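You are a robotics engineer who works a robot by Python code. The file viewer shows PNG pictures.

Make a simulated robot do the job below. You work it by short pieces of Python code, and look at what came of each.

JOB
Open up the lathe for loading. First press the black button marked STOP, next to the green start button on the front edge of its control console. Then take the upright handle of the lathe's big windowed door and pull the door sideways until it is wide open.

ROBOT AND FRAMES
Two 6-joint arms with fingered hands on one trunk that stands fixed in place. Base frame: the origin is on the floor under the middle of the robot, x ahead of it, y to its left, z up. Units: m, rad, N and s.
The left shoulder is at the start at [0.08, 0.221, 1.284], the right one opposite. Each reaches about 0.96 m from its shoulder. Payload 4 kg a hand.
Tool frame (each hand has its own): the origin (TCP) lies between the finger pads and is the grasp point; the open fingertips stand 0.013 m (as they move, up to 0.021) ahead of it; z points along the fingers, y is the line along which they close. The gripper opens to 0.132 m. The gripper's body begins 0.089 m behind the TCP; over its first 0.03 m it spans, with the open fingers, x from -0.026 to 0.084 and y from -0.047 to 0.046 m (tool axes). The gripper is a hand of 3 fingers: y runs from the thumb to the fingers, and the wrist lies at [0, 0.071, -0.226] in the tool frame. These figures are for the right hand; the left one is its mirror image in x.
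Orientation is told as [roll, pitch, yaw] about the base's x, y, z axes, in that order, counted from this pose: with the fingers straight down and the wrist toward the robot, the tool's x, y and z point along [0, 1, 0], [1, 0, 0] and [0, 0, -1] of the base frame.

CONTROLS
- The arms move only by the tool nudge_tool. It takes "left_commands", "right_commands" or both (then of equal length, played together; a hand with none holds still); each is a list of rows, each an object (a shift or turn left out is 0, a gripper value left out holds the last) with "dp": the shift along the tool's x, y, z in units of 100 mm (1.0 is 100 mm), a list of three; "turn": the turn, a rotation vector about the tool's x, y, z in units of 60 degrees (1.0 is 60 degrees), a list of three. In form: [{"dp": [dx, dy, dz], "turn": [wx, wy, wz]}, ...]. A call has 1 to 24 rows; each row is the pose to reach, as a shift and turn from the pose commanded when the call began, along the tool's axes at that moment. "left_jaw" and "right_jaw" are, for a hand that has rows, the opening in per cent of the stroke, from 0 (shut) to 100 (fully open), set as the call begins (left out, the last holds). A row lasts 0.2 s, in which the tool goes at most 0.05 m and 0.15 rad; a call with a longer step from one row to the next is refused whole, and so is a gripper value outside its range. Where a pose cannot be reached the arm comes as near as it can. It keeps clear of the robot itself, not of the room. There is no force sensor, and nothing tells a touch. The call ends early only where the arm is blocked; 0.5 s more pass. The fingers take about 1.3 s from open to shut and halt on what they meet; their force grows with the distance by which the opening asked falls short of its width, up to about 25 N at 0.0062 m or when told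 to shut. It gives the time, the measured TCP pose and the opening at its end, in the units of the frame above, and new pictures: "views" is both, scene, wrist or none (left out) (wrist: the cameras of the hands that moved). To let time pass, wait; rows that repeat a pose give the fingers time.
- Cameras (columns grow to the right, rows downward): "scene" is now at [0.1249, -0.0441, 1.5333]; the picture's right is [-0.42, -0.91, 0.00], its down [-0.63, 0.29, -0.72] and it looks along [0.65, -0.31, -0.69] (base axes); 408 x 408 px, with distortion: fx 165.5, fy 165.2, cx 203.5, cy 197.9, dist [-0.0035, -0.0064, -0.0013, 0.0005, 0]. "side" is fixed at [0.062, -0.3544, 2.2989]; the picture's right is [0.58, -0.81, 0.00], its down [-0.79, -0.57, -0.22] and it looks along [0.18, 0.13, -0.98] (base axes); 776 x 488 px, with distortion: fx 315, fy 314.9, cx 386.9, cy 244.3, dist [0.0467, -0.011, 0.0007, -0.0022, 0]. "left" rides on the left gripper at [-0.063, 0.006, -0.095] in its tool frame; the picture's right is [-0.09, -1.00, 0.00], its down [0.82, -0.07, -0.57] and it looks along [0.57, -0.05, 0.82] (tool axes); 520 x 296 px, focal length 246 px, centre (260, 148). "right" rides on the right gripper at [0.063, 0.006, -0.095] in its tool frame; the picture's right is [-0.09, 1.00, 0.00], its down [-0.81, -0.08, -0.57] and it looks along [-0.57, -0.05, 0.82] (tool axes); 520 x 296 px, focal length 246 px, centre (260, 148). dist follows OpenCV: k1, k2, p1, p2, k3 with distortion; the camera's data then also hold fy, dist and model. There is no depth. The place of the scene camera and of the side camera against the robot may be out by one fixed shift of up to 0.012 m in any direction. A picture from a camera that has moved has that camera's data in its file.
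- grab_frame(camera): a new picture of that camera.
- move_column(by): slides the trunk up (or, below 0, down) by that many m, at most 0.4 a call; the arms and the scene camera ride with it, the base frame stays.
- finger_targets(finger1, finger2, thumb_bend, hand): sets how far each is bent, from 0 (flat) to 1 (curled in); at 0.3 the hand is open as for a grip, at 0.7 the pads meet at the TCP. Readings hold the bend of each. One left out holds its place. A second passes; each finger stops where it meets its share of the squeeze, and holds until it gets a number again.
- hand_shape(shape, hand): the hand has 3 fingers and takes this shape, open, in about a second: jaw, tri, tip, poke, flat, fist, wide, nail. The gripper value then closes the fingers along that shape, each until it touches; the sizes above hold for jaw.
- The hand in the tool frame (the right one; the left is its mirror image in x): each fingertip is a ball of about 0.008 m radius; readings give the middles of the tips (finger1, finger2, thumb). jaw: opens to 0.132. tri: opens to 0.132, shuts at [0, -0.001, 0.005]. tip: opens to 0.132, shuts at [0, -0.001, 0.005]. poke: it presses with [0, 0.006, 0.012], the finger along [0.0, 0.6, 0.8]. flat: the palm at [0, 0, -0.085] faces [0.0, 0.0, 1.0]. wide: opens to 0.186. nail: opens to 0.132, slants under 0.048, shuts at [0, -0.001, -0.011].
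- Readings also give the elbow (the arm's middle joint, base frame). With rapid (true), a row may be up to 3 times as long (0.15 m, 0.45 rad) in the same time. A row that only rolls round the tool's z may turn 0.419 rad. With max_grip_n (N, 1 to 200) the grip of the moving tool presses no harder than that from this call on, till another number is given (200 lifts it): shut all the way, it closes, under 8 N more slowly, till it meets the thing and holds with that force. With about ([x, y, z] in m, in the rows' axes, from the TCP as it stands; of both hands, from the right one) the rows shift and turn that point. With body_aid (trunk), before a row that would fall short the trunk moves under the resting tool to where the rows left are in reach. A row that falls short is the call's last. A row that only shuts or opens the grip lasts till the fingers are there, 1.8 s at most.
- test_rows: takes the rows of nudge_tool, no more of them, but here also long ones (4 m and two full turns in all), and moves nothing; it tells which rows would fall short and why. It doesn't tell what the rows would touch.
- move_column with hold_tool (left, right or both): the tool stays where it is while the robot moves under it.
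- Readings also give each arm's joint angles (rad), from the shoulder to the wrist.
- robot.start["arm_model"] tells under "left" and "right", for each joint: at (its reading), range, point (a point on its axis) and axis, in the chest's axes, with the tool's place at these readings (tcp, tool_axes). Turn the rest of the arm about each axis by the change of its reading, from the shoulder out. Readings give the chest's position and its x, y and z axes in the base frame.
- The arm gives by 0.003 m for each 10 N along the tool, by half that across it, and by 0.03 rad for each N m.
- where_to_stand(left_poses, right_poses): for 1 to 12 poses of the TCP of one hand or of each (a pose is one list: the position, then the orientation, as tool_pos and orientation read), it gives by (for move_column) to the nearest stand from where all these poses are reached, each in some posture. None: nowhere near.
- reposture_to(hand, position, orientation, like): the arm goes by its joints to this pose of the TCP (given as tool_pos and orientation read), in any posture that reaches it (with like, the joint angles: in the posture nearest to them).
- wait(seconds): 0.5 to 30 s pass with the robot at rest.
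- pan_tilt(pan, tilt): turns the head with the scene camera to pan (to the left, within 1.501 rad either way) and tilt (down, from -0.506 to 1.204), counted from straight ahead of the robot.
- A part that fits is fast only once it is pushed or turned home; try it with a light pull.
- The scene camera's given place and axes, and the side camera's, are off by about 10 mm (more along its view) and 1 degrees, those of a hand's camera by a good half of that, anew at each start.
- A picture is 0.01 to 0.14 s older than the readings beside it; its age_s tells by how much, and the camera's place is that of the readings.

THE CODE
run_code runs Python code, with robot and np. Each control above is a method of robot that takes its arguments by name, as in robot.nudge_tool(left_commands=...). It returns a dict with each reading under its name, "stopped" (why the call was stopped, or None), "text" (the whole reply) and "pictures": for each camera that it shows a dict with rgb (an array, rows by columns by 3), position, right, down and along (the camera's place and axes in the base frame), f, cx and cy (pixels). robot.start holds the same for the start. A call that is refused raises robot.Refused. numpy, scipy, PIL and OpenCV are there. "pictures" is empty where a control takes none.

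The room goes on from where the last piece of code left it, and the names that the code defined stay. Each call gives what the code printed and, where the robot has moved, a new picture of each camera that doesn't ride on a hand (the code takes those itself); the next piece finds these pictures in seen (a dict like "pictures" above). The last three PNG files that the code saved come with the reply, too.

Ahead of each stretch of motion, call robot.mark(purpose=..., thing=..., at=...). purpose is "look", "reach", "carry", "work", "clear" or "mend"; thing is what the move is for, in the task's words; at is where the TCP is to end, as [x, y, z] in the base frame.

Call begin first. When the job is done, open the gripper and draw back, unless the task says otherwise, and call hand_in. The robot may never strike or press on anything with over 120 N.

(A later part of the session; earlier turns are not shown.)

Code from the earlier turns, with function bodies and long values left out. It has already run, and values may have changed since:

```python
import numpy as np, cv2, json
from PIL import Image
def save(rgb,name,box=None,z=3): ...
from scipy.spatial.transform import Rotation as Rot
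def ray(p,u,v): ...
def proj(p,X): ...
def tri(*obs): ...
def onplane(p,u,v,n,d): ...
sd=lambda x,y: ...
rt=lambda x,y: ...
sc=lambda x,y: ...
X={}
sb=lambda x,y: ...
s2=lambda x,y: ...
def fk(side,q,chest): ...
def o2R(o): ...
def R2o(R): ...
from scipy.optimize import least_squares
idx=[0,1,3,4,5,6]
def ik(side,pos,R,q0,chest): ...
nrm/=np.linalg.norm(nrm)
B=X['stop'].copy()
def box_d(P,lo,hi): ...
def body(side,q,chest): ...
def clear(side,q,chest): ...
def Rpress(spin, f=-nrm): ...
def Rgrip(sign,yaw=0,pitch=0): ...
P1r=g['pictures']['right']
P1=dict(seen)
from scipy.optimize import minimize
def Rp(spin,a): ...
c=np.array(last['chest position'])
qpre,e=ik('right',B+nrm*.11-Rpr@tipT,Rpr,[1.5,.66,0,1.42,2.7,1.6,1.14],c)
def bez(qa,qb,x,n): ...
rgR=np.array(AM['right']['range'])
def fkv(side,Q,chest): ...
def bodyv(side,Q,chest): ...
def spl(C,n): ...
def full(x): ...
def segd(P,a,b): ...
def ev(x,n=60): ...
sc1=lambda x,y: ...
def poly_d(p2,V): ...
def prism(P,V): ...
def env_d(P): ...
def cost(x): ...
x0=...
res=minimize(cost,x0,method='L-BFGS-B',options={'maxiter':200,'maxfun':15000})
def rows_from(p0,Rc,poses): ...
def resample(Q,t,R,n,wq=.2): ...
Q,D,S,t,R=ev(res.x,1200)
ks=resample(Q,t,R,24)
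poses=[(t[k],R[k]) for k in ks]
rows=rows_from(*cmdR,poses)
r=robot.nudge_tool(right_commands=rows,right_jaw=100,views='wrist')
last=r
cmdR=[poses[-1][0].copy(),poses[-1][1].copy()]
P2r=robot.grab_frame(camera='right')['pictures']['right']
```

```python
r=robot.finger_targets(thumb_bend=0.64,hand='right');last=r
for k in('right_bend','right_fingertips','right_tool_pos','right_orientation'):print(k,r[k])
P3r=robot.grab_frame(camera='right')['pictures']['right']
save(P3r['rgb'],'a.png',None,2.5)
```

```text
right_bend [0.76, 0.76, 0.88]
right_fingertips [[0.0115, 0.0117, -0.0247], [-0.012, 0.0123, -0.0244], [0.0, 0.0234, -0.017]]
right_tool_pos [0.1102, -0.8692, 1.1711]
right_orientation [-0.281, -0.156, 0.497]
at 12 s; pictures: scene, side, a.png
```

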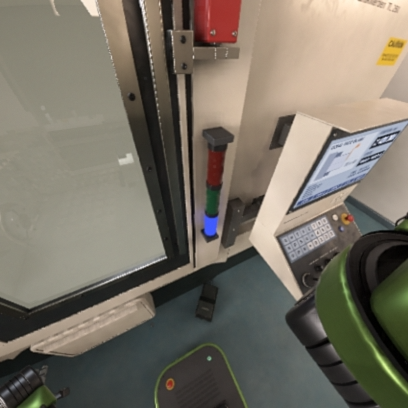

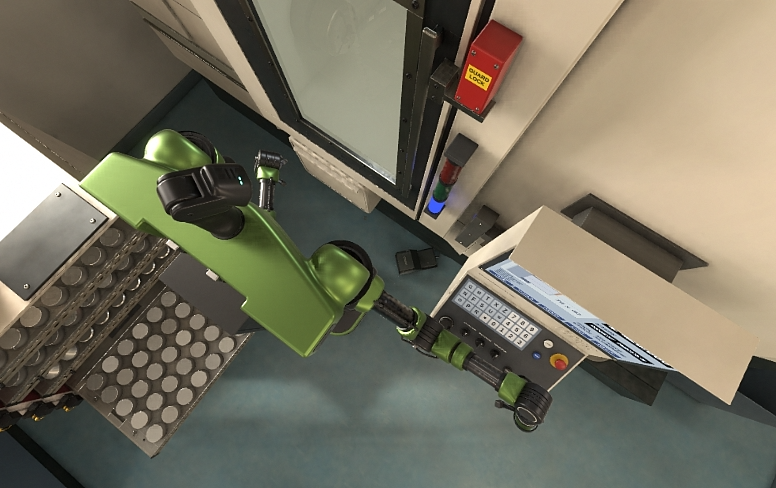

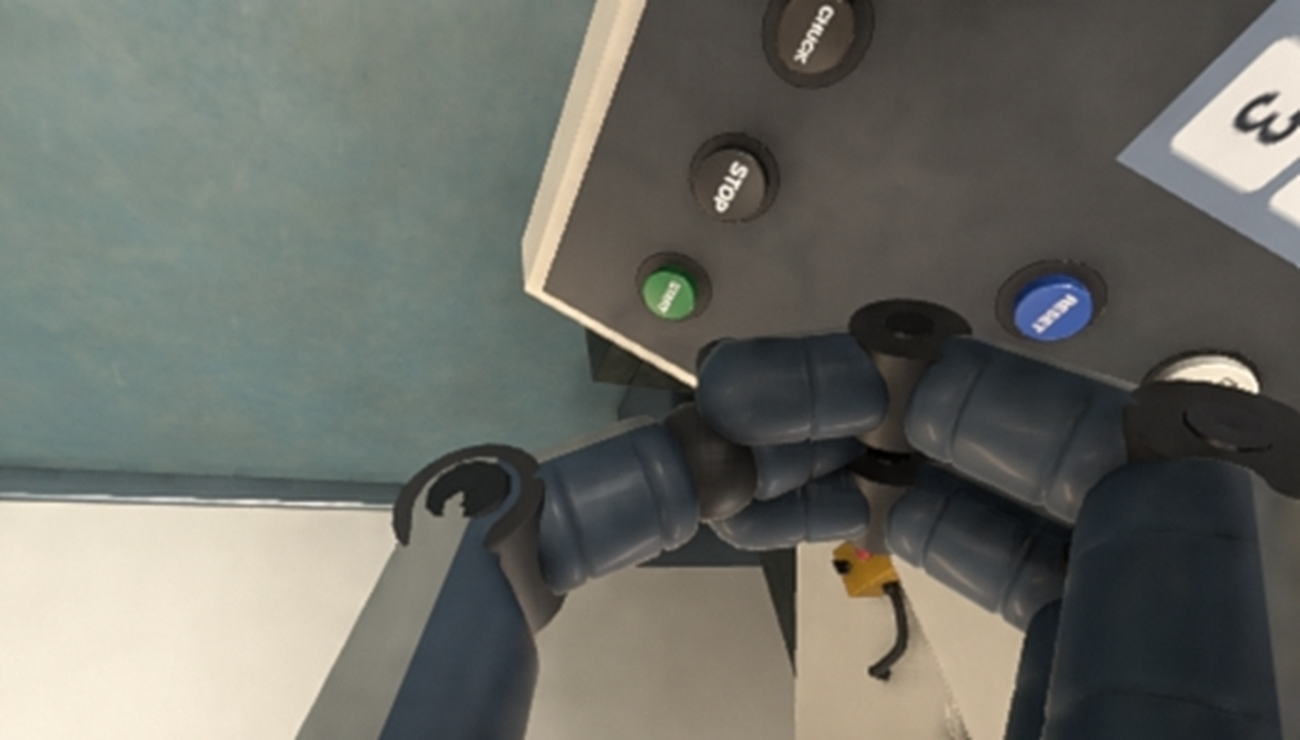

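```python
robot.mark(purpose="mend",thing="thumb caught between the fingers",at=[float(v) for v in cmdR[0]])
r=robot.finger_targets(finger1=0.55,finger2=0.55,thumb_bend=0.58,hand='right');last=r
for k in('right_bend','right_fingertips','right_tool_pos','right_orientation'):print(k,r[k])
P3r=robot.grab_frame(camera='right')['pictures']['right']
save(P3r['rgb'],'a.png',None,2.5)
```

```text
right_bend [0.77, 0.77, 0.84]
right_fingertips [[0.012, 0.0041, -0.0135], [-0.0116, 0.0043, -0.0137], [0.0002, 0.0128, -0.0096]]
right_tool_pos [0.1102, -0.8693, 1.1711]
right_orientation [-0.281, -0.156, 0.497]
at 13 s; pictures: scene, side, a.png
```

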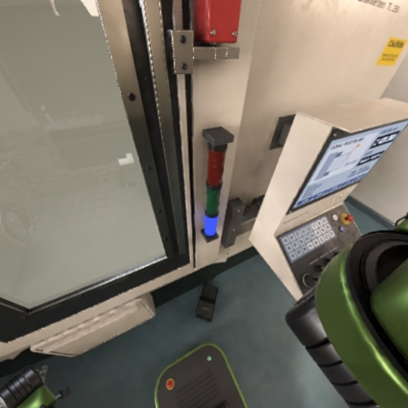

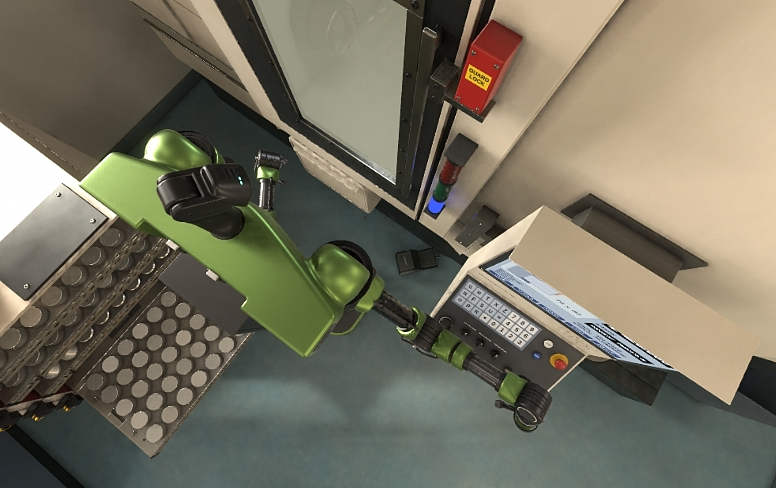

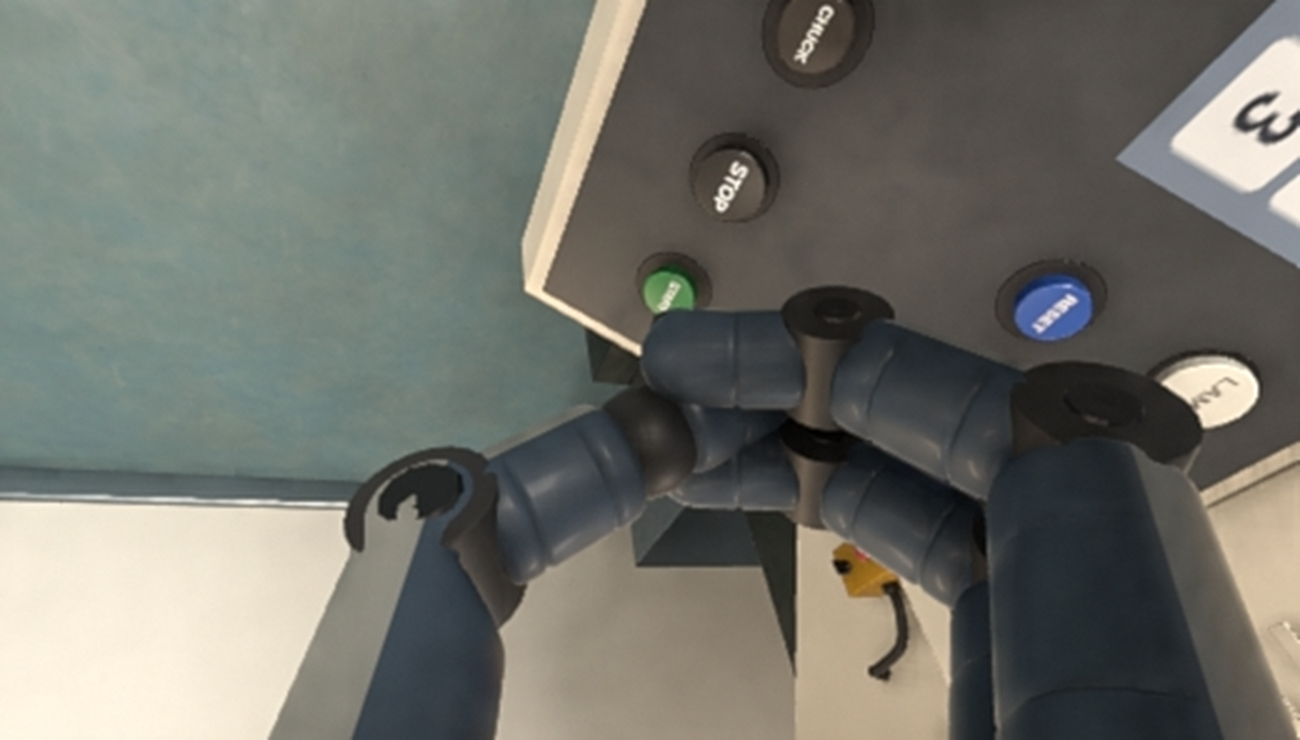

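```python
r=robot.hand_shape(shape='jaw',hand='right');last=r
for k in('right_bend','right_fingertips','right_tool_pos','right_orientation','right_grip_width'):print(k,r[k])
P3r=robot.grab_frame(camera='right')['pictures']['right']
save(P3r['rgb'],'a.png',None,2.5)
```

```text
right_bend [0.32, 0.32, 0.3]
right_fingertips [[0.012, 0.0704, 0.0071], [-0.0122, 0.0696, 0.0066], [0.0006, -0.0711, 0.0057]]
right_tool_pos [0.1102, -0.8693, 1.1711]
right_orientation [-0.281, -0.156, 0.497]
right_grip_width 0.1305
at 14 s; pictures: scene, side, a.png
```

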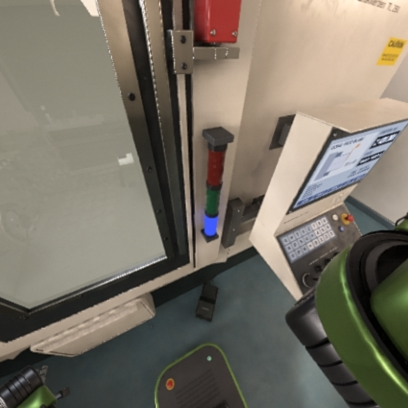

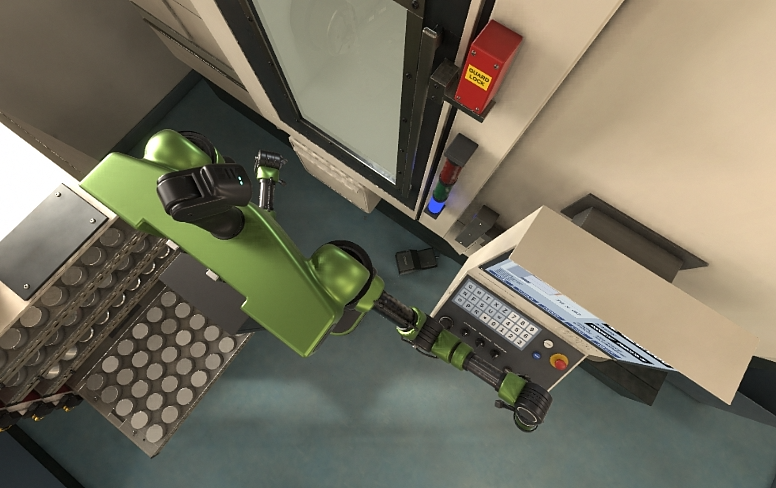

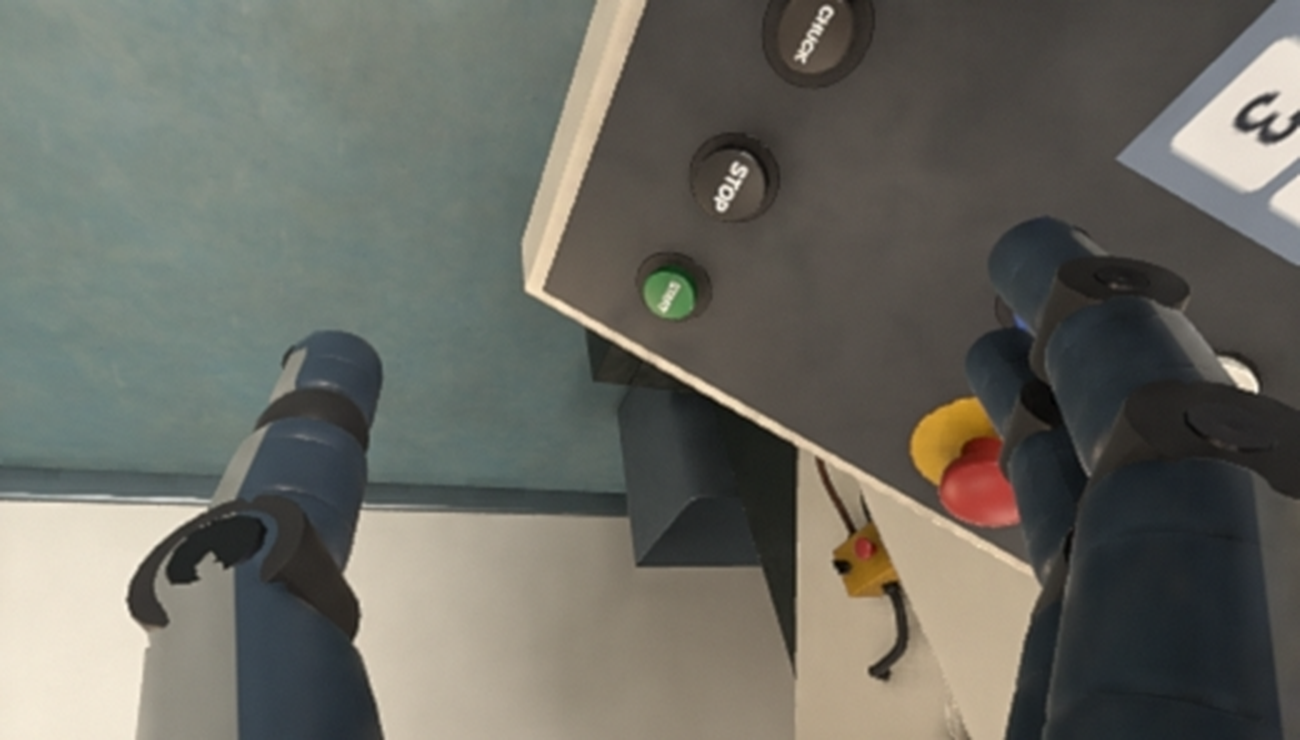

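```python
robot.mark(purpose="reach",thing="black STOP button",at=[0.168,-0.875,1.065])
r=robot.finger_targets(finger1=0.95,finger2=0.95,thumb_bend=0.55,hand='right');last=r
for k in('right_bend','right_fingertips','right_tool_pos','right_orientation','right_grip_width'):print(k,r[k])
P3r=robot.grab_frame(camera='right')['pictures']['right']
save(P3r['rgb'],'a.png',None,2.5)
save(P3r['rgb'],'b.png',(240,0,360,140),8)
```

```text
right_bend [0.7, 0.7, 0.55]
right_fingertips [[0.0118, 0.0082, 0.0035], [-0.0115, 0.0082, 0.0045], [0.0006, -0.0346, 0.0038]]
right_tool_pos [0.1102, -0.8693, 1.1711]
right_orientation [-0.281, -0.156, 0.497]
right_grip_width 0.0284
at 16 s; pictures: scene, side, a.png, b.png
```

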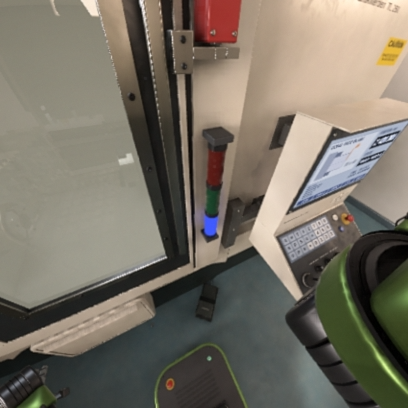

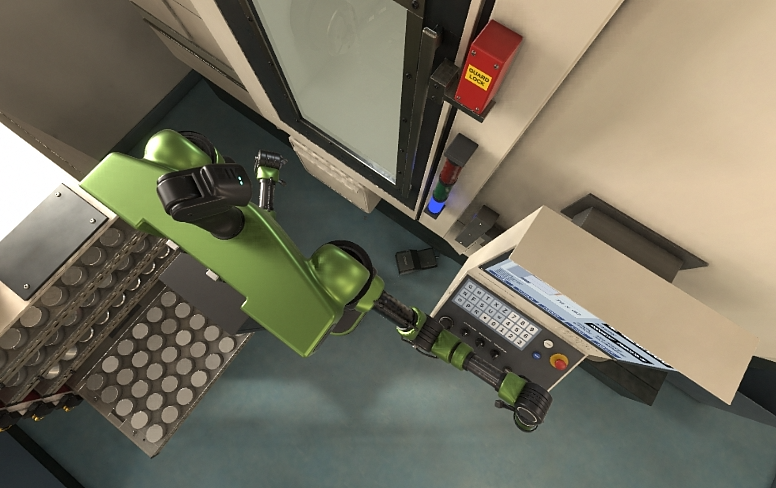

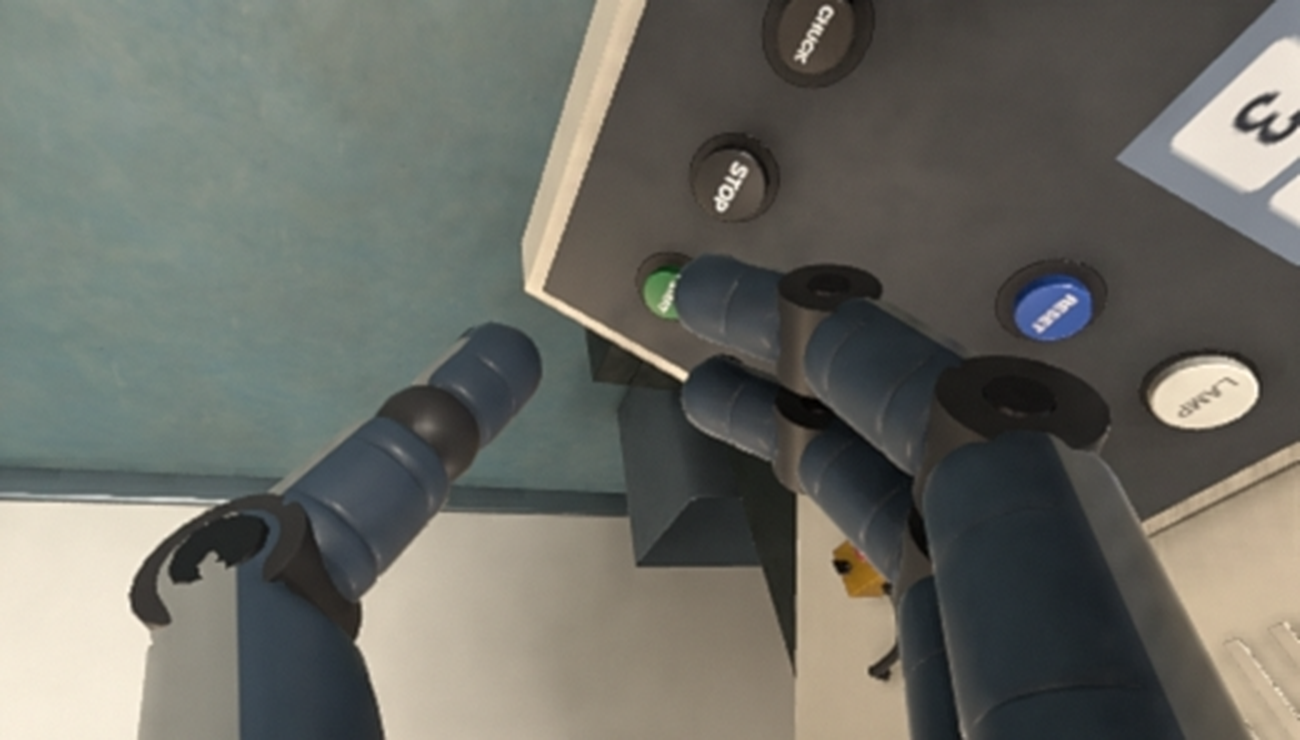

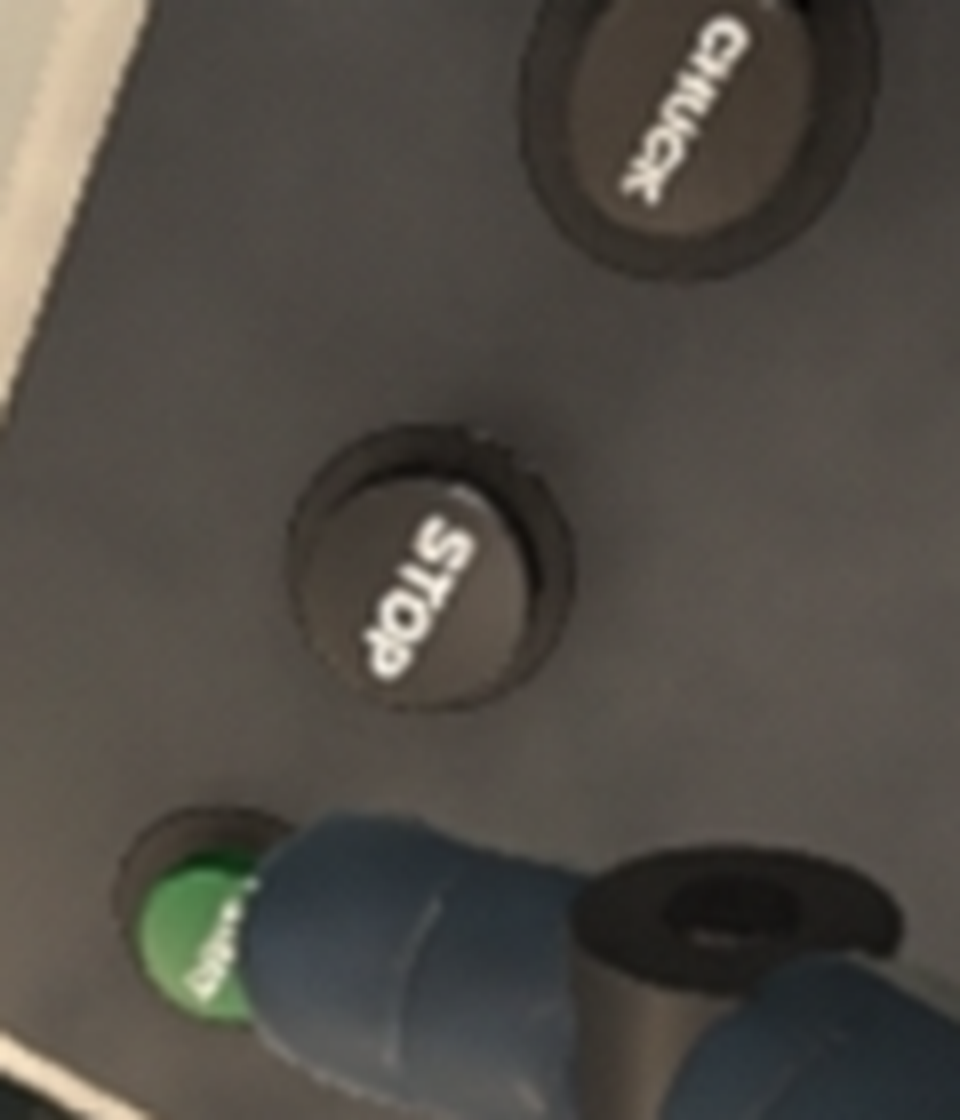

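```python
print(last['t'])
g=robot.grab_frame(camera='right');print(g.keys());P3r=g['pictures']['right']
save(P3r['rgb'],'a.png',None,2.5)
tr=robot.test_rows(right_commands=[{'dp':[0,0,0]}]);print(tr['text'])
R=cmdR[1]
```

```text
15.8
dict_keys(['stopped', 'text', 'taken', 'pictures'])
every row is in reach
right fingertips at the last pose, as now bent (base frame): [[0.113, -0.856, 1.166], [0.123, -0.876, 1.172], [0.082, -0.886, 1.163]]
at 16 s; pictures: scene, side, a.png
```

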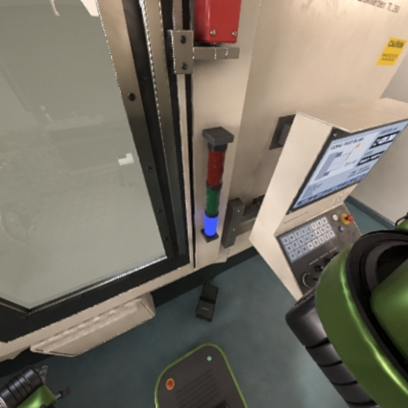

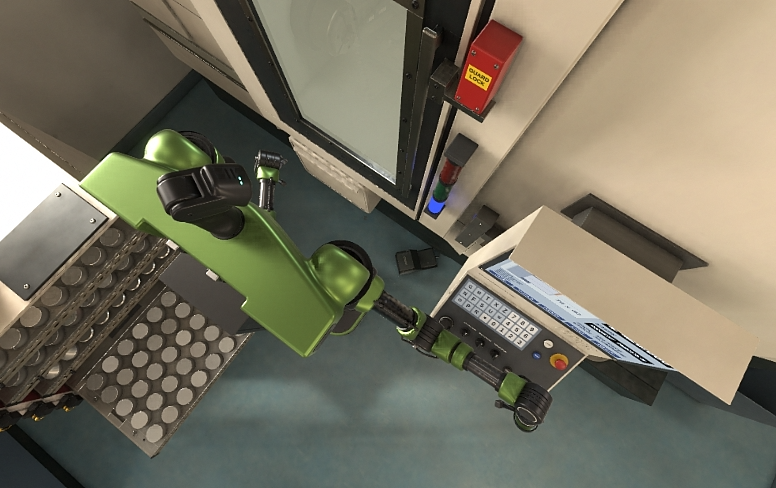

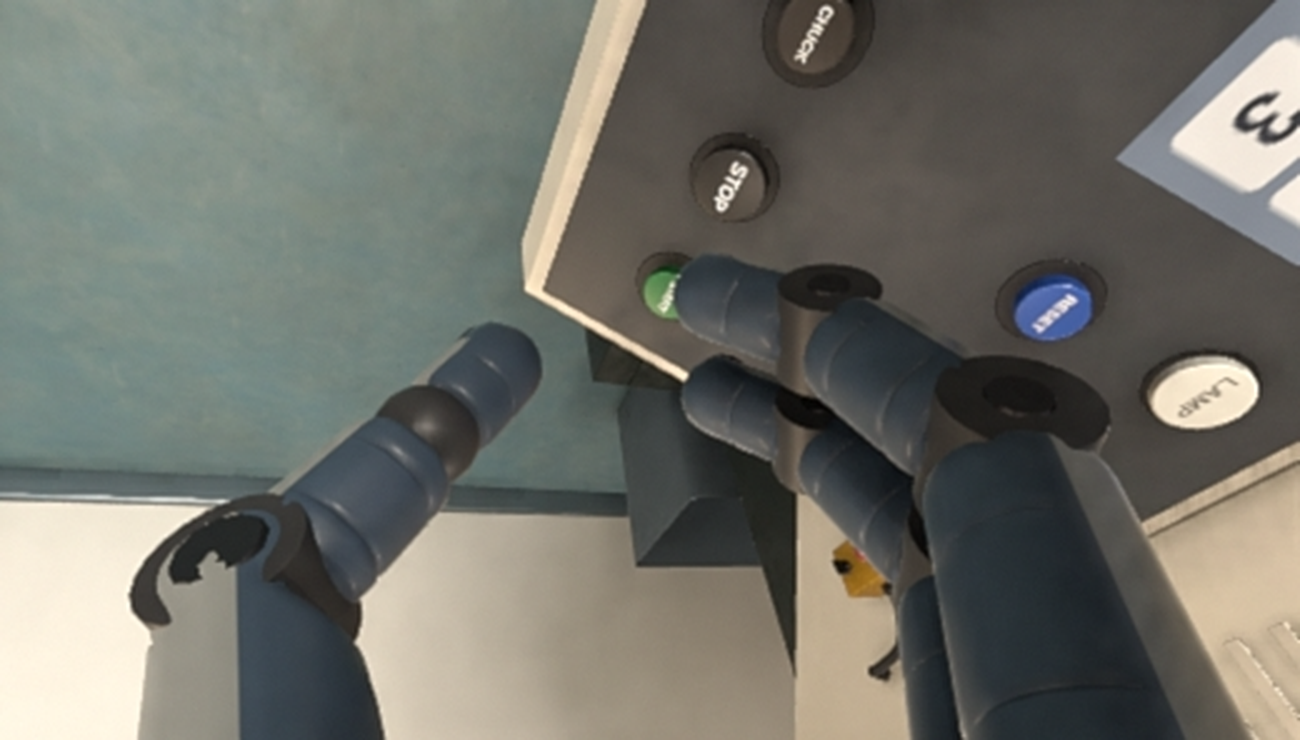

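```python
def overlay(p,pts,name,box,z,rad=None):
    im=Image.fromarray(p['rgb']).crop(box);im=np.array(im.resize((int(im.width*z),int(im.height*z)),Image.LANCZOS))
    for i,Xw in enumerate(pts):
        u=(proj(p,Xw)[0]+.5-box[:2])*z
        cv2.drawMarker(im,(int(u[0]),int(u[1])),(255,0,0),cv2.MARKER_CROSS,12,1)
        if rad and rad[i]:
            d=(np.array(Xw)-p['position'])@p['along'];cv2.circle(im,(int(u[0]),int(u[1])),int(rad[i]/d*p['f']*z),(255,255,0),1)
    Image.fromarray(im).save(name)
t=np.array(last['right_tool_pos']);R=o2R(last['right_orientation'])
tips=[t+R@np.array(p) for p in last['right_fingertips']]
h3=lambda x,y:(P3r,x/2.5-.5,y/2.5-.5)
o={'stop':[(P3r,240+417/8-.5,598/8-.5),sd(550,746),rt(641,632),sc(1000,541)],
'green':[(P3r,669/2.5-.5,295/2.5-.5),sd(614,796),rt(647,659),sc(1017,529)],
'chuck':[h3(815,34),sd(487,699),rt(636,600),sc(984,554)],
'blue':[h3(1052,311),sd(633,628),rt(737,671),sc(951,474)],
'white':[h3(1205,393),sd(693,569),rt(795,700),sc(930,439)]}
for k,v in o.items(): print(k,tri(*v),tri(v[0],v[2]))
overlay(P3r,tips+[B],'a.png',(150,40,370,200),5,[.008]*3+[.012])
for tilt in(-15,15):
  for spin in (-20,-30):
    Rt=Rp(np.radians(spin),np.radians(18))@Rot.from_euler('y',np.radians(tilt)).as_matrix()
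    hs=[(Rt@np.array(p))@nrm for p in last['right_fingertips']];k=int(np.argmin(hs))
    for h in(.04,0):
        q,e=ik('right',B+nrm*(h+.008)-Rt@np.array(last['right_fingertips'][k]),Rt,qpre,c);print(tilt,spin,h,k,(hs-min(hs)).round(4),q.round(2),round(e,4))
```

```text
stop (array([ 0.1688, -0.8809,  1.0616]), [0.0057, 0.0074, 0.0035, 0.002]) (array([ 0.1715, -0.8879,  1.0596]), [0.0005, 0.0005])
green (array([ 0.1685, -0.9331,  1.0628]), [0.0054, 0.0082, 0.005, 0.0027]) (array([ 0.1725, -0.9434,  1.0583]), [0.0002, 0.0002])
chuck (array([ 0.1686, -0.8285,  1.0597]), [0.005, 0.0066, 0.0035, 0.0014]) (array([ 0.1721, -0.8333,  1.0575]), [0.0007, 0.0007])
blue (array([ 0.2664, -0.8618,  1.1219]), [0.0048, 0.0074, 0.0023, 0.0039]) (array([ 0.2695, -0.8665,  1.1208]), [0.0017, 0.0017])
white (array([ 0.3177, -0.8612,  1.1529]), [0.003, 0.0056, 0.0015, 0.0043]) (array([ 0.3196, -0.864 ,  1.1519]), [0.0014, 0.0014])
-15 -20 0.04 0 [0.     0.0048 0.0157] [1.49 0.57 0.   1.37 2.76 1.44 1.47] 0.0
-15 -20 0 0 [0.     0.0048 0.0157] [1.46 0.55 0.   1.3  2.74 1.38 1.54] 0.0
-15 -30 0.04 0 [0.     0.0048 0.0157] [1.52 0.51 0.   1.44 2.84 1.31 1.35] 0.0
-15 -30 0 0 [0.     0.0048 0.0157] [1.48 0.49 0.   1.36 2.81 1.24 1.41] 0.0
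15 -20 0.04 1 [0.0067 0.     0.0168] [1.46 0.89 0.   0.84 2.67 1.66 1.25] 0.0
15 -20 0 1 [0.0067 0.     0.0168] [1.43 0.9  0.   0.71 2.67 1.57 1.33] 0.0
15 -30 0.04 1 [0.0067 0.     0.0168] [1.46 0.79 0.   1.02 2.68 1.58 1.12] 0.0
15 -30 0 1 [0.0067 0.     0.0168] [1.43 0.79 0.   0.92 2.67 1.51 1.2 ] 0.0
at 16 s; pictures: a.png
```

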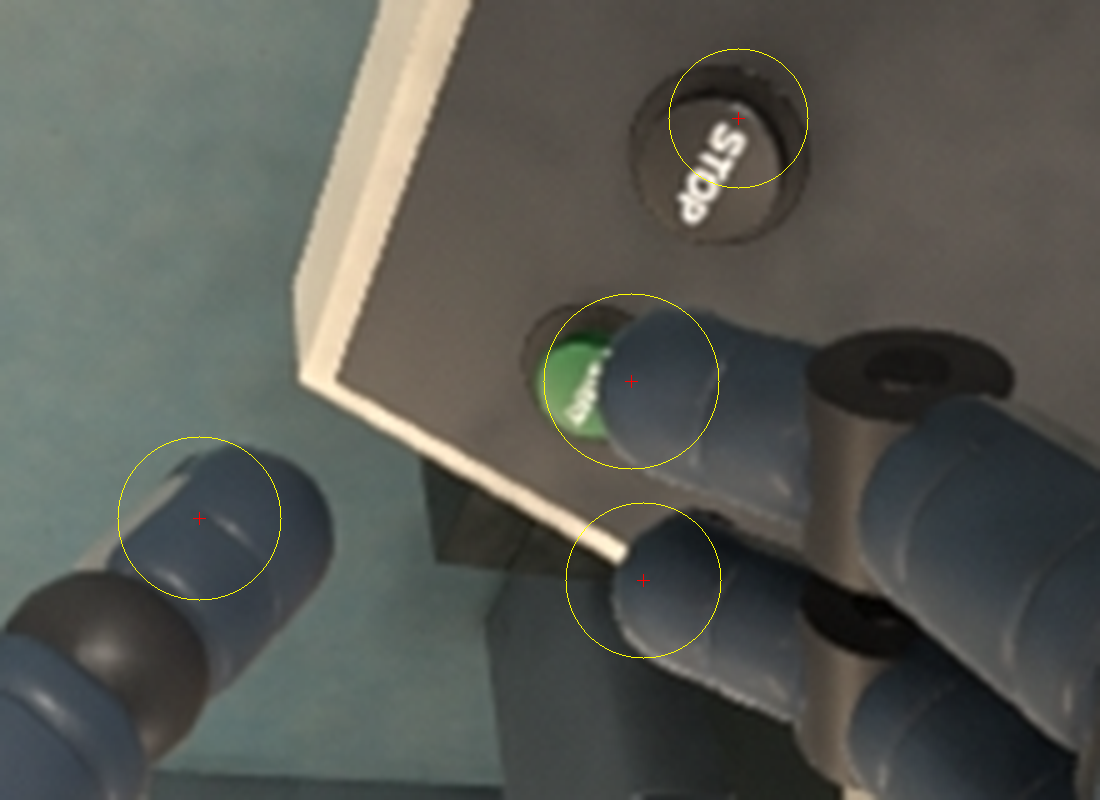

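```python
def adj(p,x):
    Rc=np.stack([p['right'],p['down'],p['along']],1);Rn=Rc@Rot.from_rotvec(x[3:]).as_matrix()
    q=dict(p);q['position']=p['position']+Rc@x[:3];q['right'],q['down'],q['along']=Rn.T;return q
CAMS=['right','left','scene','side']
PRI={'right':[.004,.004,.005,.007,.007,.007],'left':[.004,.004,.005,.007,.007,.007],'scene':[.008,.008,.012,.012,.012,.012],'side':[.008,.008,.012,.012,.012,.012]}
OBS=[];FIX=[]
def add(name,cam,o,sig=.6):OBS.append((name,cam,o[0],o[1],o[2],sig))
for k,(a,b,c_) in {'green':[sd(614,796),rt(647,659),sc(1017,529)],'stop':[sd(550,746),rt(641,632),sc(1000,541)],'chuck':[sd(487,699),rt(636,600),sc(984,554)],
 'blue':[sd(633,628),rt(737,671),sc(951,474)],'white':[sd(693,569),rt(795,700),sc(930,439)],'G':[sd(300,284),rt(832,440),sc(785,497)],'O':[sd(248,349),rt(735,417),sc(811,546)],
 '9':[sd(610,496),rt(811,661),sc(897,447)],'3':[sd(547,560),rt(739,629),sc(923,490)],'bez':[sd(342,187),rt(1018,633),sc(803,382)]}.items():
    sg=2 if k=='bez' else .6
    add(k,'side',a,sg);add(k,'right',b,sg);add(k,'scene',c_,sg)
for k,v in o.items():add(k,'right',v[0],.5)
add('3','right',h3(1266,118),2.5)
r1=lambda x,y:(P1r,150+x/3.5-.5,80+y/3.5-.5)
add('G','right',r1(556,97));add('O','right',r1(470,83))
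s1=lambda x,y:(P1['scene'],x/3-.5,y/3-.5)
add('white','scene',sc1(332,826));add('blue','scene',sc1(370,890),1)
for k,v in {'bolt2':[sb(298,482),sc(296,90),s1(450,507)],'bolt3':[sb(287,602),sc(354,341),s1(479,633)],'bolt4':[sb(278,688),sc(389,480),s1(499,716)],'bolt1':[sb(316,302),None,s1(398,289)],
 'wincorner':[sb(264,740),sc(395,562),s1(502,772)],'doorcorner':[sb(335,838),sc(470,595),s1(567,790)],'lockb1':[sb(426,344),None,s1(554,117)],'lockb2':[sb(413,389),None,s1(558,198)],
 'redb1':[sb(514,391),None,s1(643,96)],'redb2':[sb(589,436),None,s1(708,101)]}.items():
    add(k,'side',v[0]);add(k,'scene',v[2])
    if v[1]:add(k,'scene',v[1])
for T,(x,y) in zip(tips,[(685,390),(690,587),(252,527)]):FIX.append((T,'right',P3r,150+x/5-.5,40+y/5-.5,1.5))
def BA():
    names=sorted({a[0] for a in OBS});X0=[tri(*[(a[2],a[3],a[4]) for a in OBS if a[0]==n])[0] for n in names]
    def f(x):
        cx={k:x[6*i:6*i+6] for i,k in enumerate(CAMS)};Xp=dict(zip(names,x[24:].reshape(-1,3)));r=[cx[k]/PRI[k] for k in CAMS];cache={}
        def A(p,cam):
            if id(p) not in cache:cache[id(p)]=adj(p,cx[cam])
            return cache[id(p)]
        for n,cam,p,u,v,sg in OBS:r.append((proj(A(p,cam),Xp[n])[0]-[u,v])/sg)
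        for T,cam,p,u,v,sg in FIX:r.append((proj(A(p,cam),T)[0]-[u,v])/sg)
        return np.concatenate(r)
    z=least_squares(f,np.r_[np.zeros(24),np.ravel(X0)],x_scale=.01,loss='soft_l1',f_scale=2)
    cov=np.linalg.inv(z.jac.T@z.jac);sdv=np.sqrt(np.diag(cov))
    print('rms',np.sqrt(np.mean(z.fun**2)))
    return {k:z.x[6*i:6*i+6] for i,k in enumerate(CAMS)},dict(zip(names,z.x[24:].reshape(-1,3))),dict(zip(names,sdv[24:].reshape(-1,3)))
CX,XP,SD=BA()
for k in CAMS:print(k,CX[k])
for k in XP:print(k,XP[k],SD[k])
```

```text
rms 0.5140159997764318
right [-0.0046 -0.0012 -0.0018 -0.0041 -0.0025 -0.0019]
left [0. 0. 0. 0. 0. 0.]
scene [ 0.0009  0.0047  0.0225 -0.0017  0.024  -0.007 ]
side [ 0.0047 -0.0016 -0.0062 -0.0043  0.0008 -0.0043]
3 [ 0.2666 -0.7972  1.1187] [0.0017 0.0016 0.002 ]
9 [ 0.3259 -0.7994  1.1513] [0.0018 0.003  0.0028]
G [ 0.3248 -0.5461  1.1482] [0.0016 0.0028 0.0034]
O [ 0.2668 -0.5467  1.1162] [0.0014 0.0027 0.0035]
bez [ 0.3581 -0.5077  1.3054] [0.0038 0.0067 0.0046]
blue [ 0.2646 -0.8678  1.1218] [0.0019 0.0012 0.0018]
bolt1 [ 0.5242 -0.0873  1.683 ] [0.0045 0.0037 0.0038]
bolt2 [ 0.5224 -0.0869  1.5179] [0.0036 0.0036 0.0038]
bolt3 [ 0.5222 -0.0861  1.3554] [0.0041 0.0037 0.0041]
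bolt4 [ 0.5235 -0.086   1.1884] [0.0049 0.0039 0.0057]
chuck [ 0.1653 -0.8337  1.0605] [0.0015 0.0014 0.0025]
doorcorner [ 0.5358 -0.1752  0.8675] [0.0067 0.0044 0.0118]
green [ 0.1654 -0.9418  1.0615] [0.0018 0.0022 0.0028]
lockb1 [ 0.4758 -0.1803  1.7653] [0.004  0.0034 0.0035]
lockb2 [ 0.4751 -0.1796  1.7317] [0.004  0.0034 0.0035]
redb1 [ 0.4723 -0.2312  1.7748] [0.0038 0.0033 0.0034]
redb2 [ 0.473  -0.2735  1.7743] [0.0036 0.0033 0.0034]
stop [ 0.1655 -0.888   1.0613] [0.0016 0.0017 0.0026]
white [ 0.3153 -0.8655  1.1524] [0.0019 0.0012 0.0017]
wincorner [ 0.5307 -0.0693  1.0308] [0.0062 0.0041 0.0088]
at 16 s; pictures: none, as the robot has not moved
```

```python
nrm=np.array([-0.525,0,0.851]);nrm/=np.linalg.norm(nrm)
B=XP['stop'].copy()
f1=np.array([0.012,0.008,0.004])
Rt=Rp(np.radians(-17),np.radians(18))@Rot.from_euler('y',np.radians(-19)).as_matrix()
print([(Rt@(np.array(p)-f1))@nrm for p in last['right_fingertips']],'cam',(Rt@(np.array([.063,.006,-.095])-f1))@nrm)
def line(p0,Ra,p1,Rb,n,ease=True):
    w=Rot.from_matrix(Ra.T@Rb).as_rotvec();u=np.arange(1,n+1)/n
    if ease:u=.5*u+.5*(3*u**2-2*u**3)
    return [(p0+(p1-p0)*a,Ra@Rot.from_rotvec(w*a).as_matrix()) for a in u]
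for h in(.025,-.006):print(ik('right',B+nrm*(h+.008)-Rt@f1,Rt,qpre,c))
pt=B+nrm*(.025+.008)-Rt@f1
poses=line(*cmdR,pt,Rt,6);rows=rows_from(*cmdR,poses)
tr=robot.test_rows(right_commands=rows);print(tr['text'])
if 'every row is in reach' in tr['text']:
    r=robot.nudge_tool(right_commands=rows);last=r;cmdR=[pt.copy(),Rt.copy()]
    for k in('stopped','right_bend','right_fingertips','right_tool_pos','right_orientation','right_joint angles'):print(k,r[k])
    print(pt,R2o(Rt))
    P4r=robot.grab_frame(camera='right')['pictures']['right']
    t=np.array(last['right_tool_pos']);R=o2R(last['right_orientation'])
    tips4=[t+R@np.array(p) for p in last['right_fingertips']]
    overlay(adj(P4r,CX['right']),tips4+[B,XP['green'],XP['chuck']],'a.png',(150,0,400,200),5,[.008]*3+[.012]*3)
```

```text
[np.float64(0.00044974414538486476), np.float64(0.0067649680974987405), np.float64(0.016873796629552316)] cam 0.0738516331918043
(array([1.4738, 0.5687, 0.    , 1.3101, 2.7155, 1.3879, 1.5765]), np.float64(1.2249100008881338e-09))
(array([1.4456, 0.5612, 0.    , 1.245 , 2.6961, 1.3335, 1.633 ]), np.float64(1.1589782039249063e-08))
every row is in reach
right fingertips at the last pose, as now bent (base frame): [[0.147, -0.888, 1.092], [0.151, -0.909, 1.103], [0.109, -0.91, 1.088]]
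stopped None
right_bend [0.94, 0.94, 0.55]
right_fingertips [[0.0123, -0.0214, -0.0335], [-0.0121, -0.0211, -0.0324], [0.0006, -0.0346, 0.0038]]
right_tool_pos [0.1413, -0.8985, 1.0989]
right_orientation [-0.493, -0.213, 0.289]
right_joint angles [1.473, 0.562, 0.0, 1.333, 2.716, 1.395, 1.573]
[ 0.1413 -0.8992  1.0966] [-0.4894 -0.2162  0.2887]
at 18 s; pictures: scene, side, a.png
```

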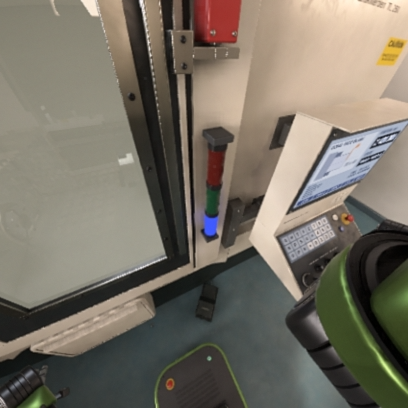

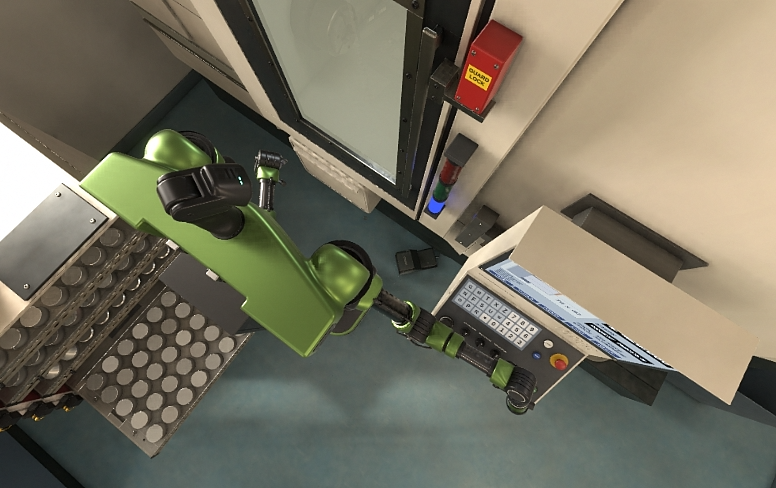

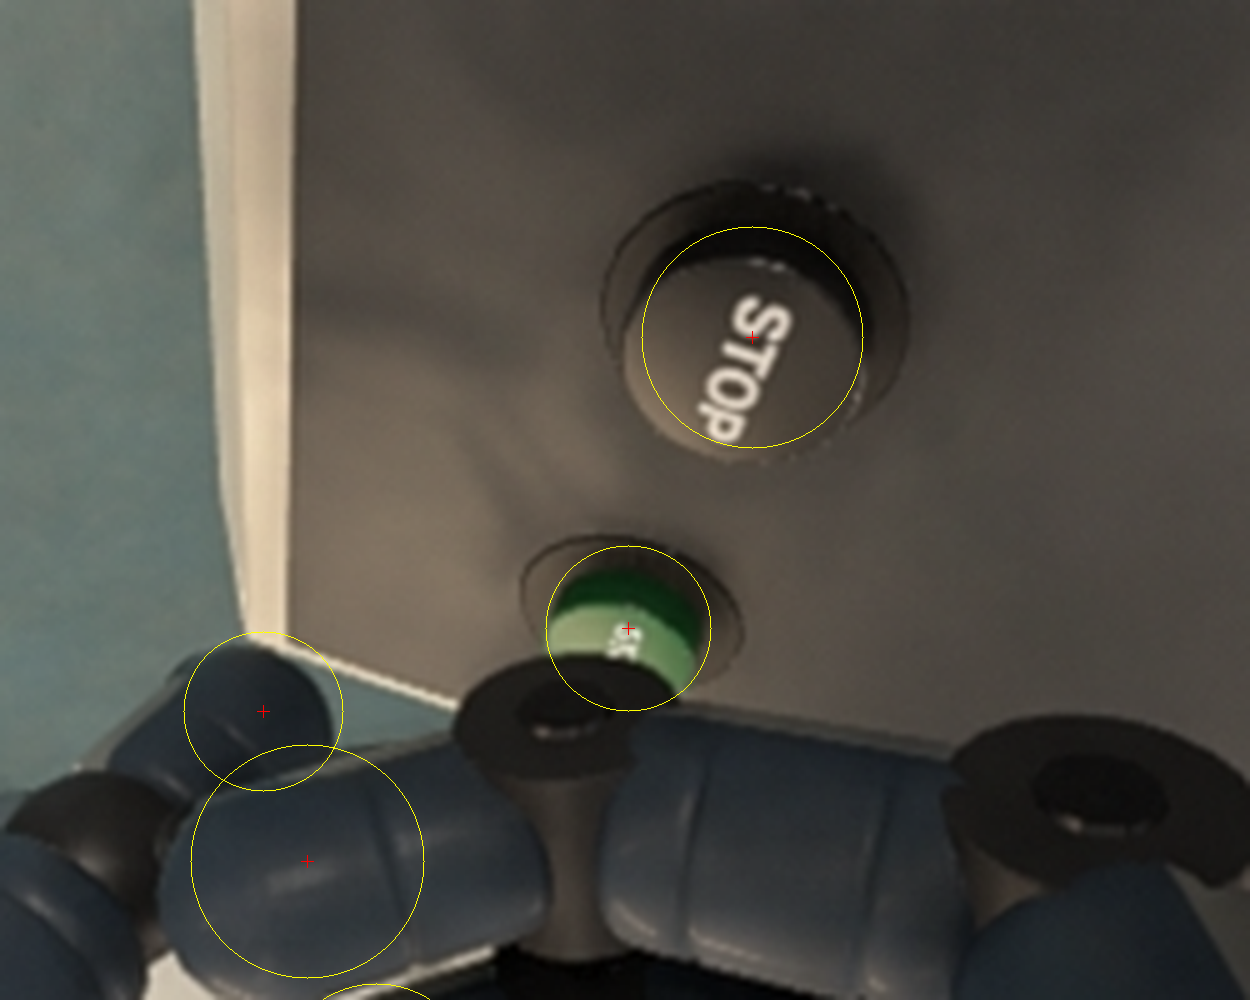

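```python
add('stop','right',(P4r,150+745/5-.5,362/5-.5),.5)
FIX.append((tips4[2],'right',P4r,150+252/5-.5,722/5-.5,1.5))
CX,XP,SD=BA()
print(CX['right'],XP['stop'],SD['stop'],XP['green'],XP['chuck'])
B=XP['stop'].copy()
th=np.array([0.0003,-0.0346,0.004])
print('thumb now above cap',(tips4[2]-B)@nrm-.008,'offset',tips4[2]-B)
print('cmd-meas',cmdR[0]-np.array(last['right_tool_pos']))
Rt=Rp(np.radians(-17),np.radians(18))@Rot.from_euler('y',np.radians(-10)).as_matrix()
for h in(.015,-.008):print(ik('right',B+nrm*(h+.008)-Rt@th,Rt,qpre,c))
```

```text
rms 0.5694529932800901
[-0.0038 -0.0018 -0.0028 -0.0075 -0.0067  0.0014] [ 0.1625 -0.8856  1.0666] [0.0008 0.0013 0.0012] [ 0.1627 -0.9386  1.0659] [ 0.1634 -0.8326  1.0644]
thumb now above cap 0.037812736612951696 offset [-0.0525 -0.0235  0.0214]
cmd-meas [-0.     -0.0007 -0.0023]
(array([1.3955, 0.6198, 0.    , 1.2655, 2.6833, 1.546 , 1.5406]), np.float64(1.145046173582107e-09))
(array([1.3754, 0.6159, 0.    , 1.2145, 2.6757, 1.5054, 1.5824]), np.float64(7.927759978176503e-09))
at 18 s; pictures: none, as the robot has not moved
```

```python
off=np.array([0,-.0005,-.002])
pp=lambda h:B+nrm*(h+.008)-Rt@th+off
robot.mark(purpose="work",thing="black STOP button",at=[float(v) for v in pp(-.007)])
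poses=line(*cmdR,pp(.018),Rt,4)+[(pp(h),Rt) for h in(.010,.004,0,-.004,-.007)]
rows=rows_from(*cmdR,poses)
r=robot.nudge_tool(right_commands=rows);last=r;cmdR=[poses[-1][0].copy(),Rt.copy()]
for k in('t','stopped','right_bend','right_fingertips','right_tool_pos','right_orientation'):print(k,r[k])
print(cmdR[0],R2o(Rt))
P5r=robot.grab_frame(camera='right')['pictures']['right']
t=np.array(last['right_tool_pos']);R=o2R(last['right_orientation'])
tips5=[t+R@np.array(p) for p in last['right_fingertips']]
print('thumb above cap',(tips5[2]-B)@nrm-.008,tips5[2]-B)
overlay(adj(P5r,CX['right']),[tips5[2],B],'a.png',(100,40,320,220),5,[.008,.012])
```

```text
t 19.9
stopped None
right_bend [0.95, 0.95, 0.55]
right_fingertips [[0.0123, -0.0211, -0.0355], [-0.0117, -0.0207, -0.0354], [0.0006, -0.0346, 0.0038]]
right_tool_pos [0.1898, -0.8747, 1.0818]
right_orientation [-0.335, -0.208, 0.289]
[ 0.1933 -0.8758  1.0767] [-0.3324 -0.2162  0.2887]
thumb above cap -0.002094376337788504 [-0.0042  0.0008  0.0044]
at 20 s; pictures: scene, side, a.png
```

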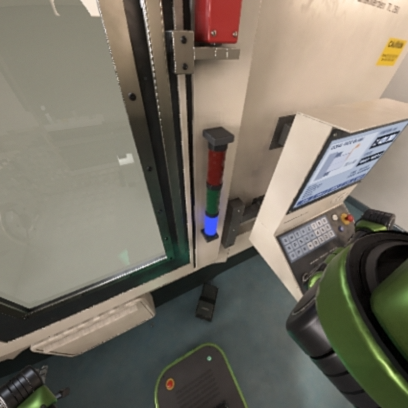

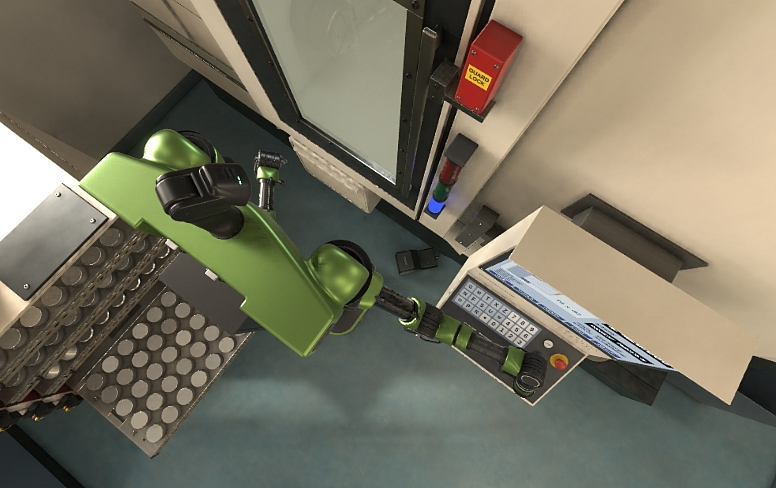

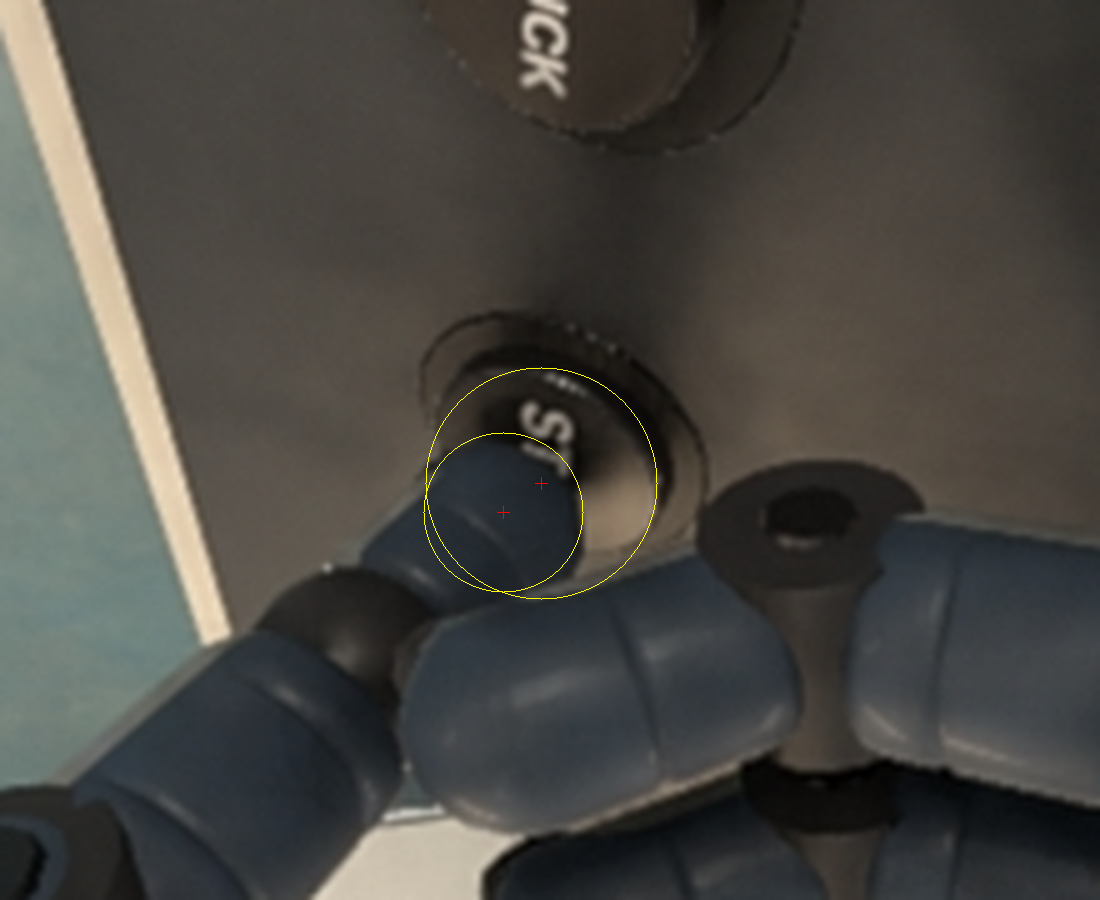

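```python
P5r=robot.grab_frame(camera='right')['pictures']['right']
print(P5r['position'])
def bright(p,g=.6):
    q=dict(p);q['rgb']=(255*(p['rgb']/255.)**g).astype(np.uint8);return q
e1=np.array([0,1.,0]);e2=np.cross(nrm,e1)
def circ(p,items,name,box,z):
    im=Image.fromarray(p['rgb']).crop(box);im=np.array(im.resize((int(im.width*z),int(im.height*z)),Image.BICUBIC))
    for C,rad,col in items:
        a=np.linspace(0,2*np.pi,48);U=(proj(p,C+rad*(np.outer(np.cos(a),e1)+np.outer(np.sin(a),e2)))+.5-box[:2])*z
        for u in U:cv2.circle(im,(int(u[0]),int(u[1])),1,col,-1)
    Image.fromarray(im).save(name)
it=[(B,.0125,(255,0,0)),(B-nrm*.004,.0125,(0,255,0)),(B-nrm*.008,.0165,(255,255,0))]
circ(bright(adj(P4r,CX['right'])),it,'a.png',(260,25,340,105),11)
circ(bright(adj(P5r,CX['right'])),it,'b.png',(172,90,252,170),11)
save(seen['scene']['rgb'],'c.png',(160,0,408,250),4)
```

```text
[ 0.1554 -0.7899  1.1517]
at 20 s; pictures: a.png, b.png, c.png
```

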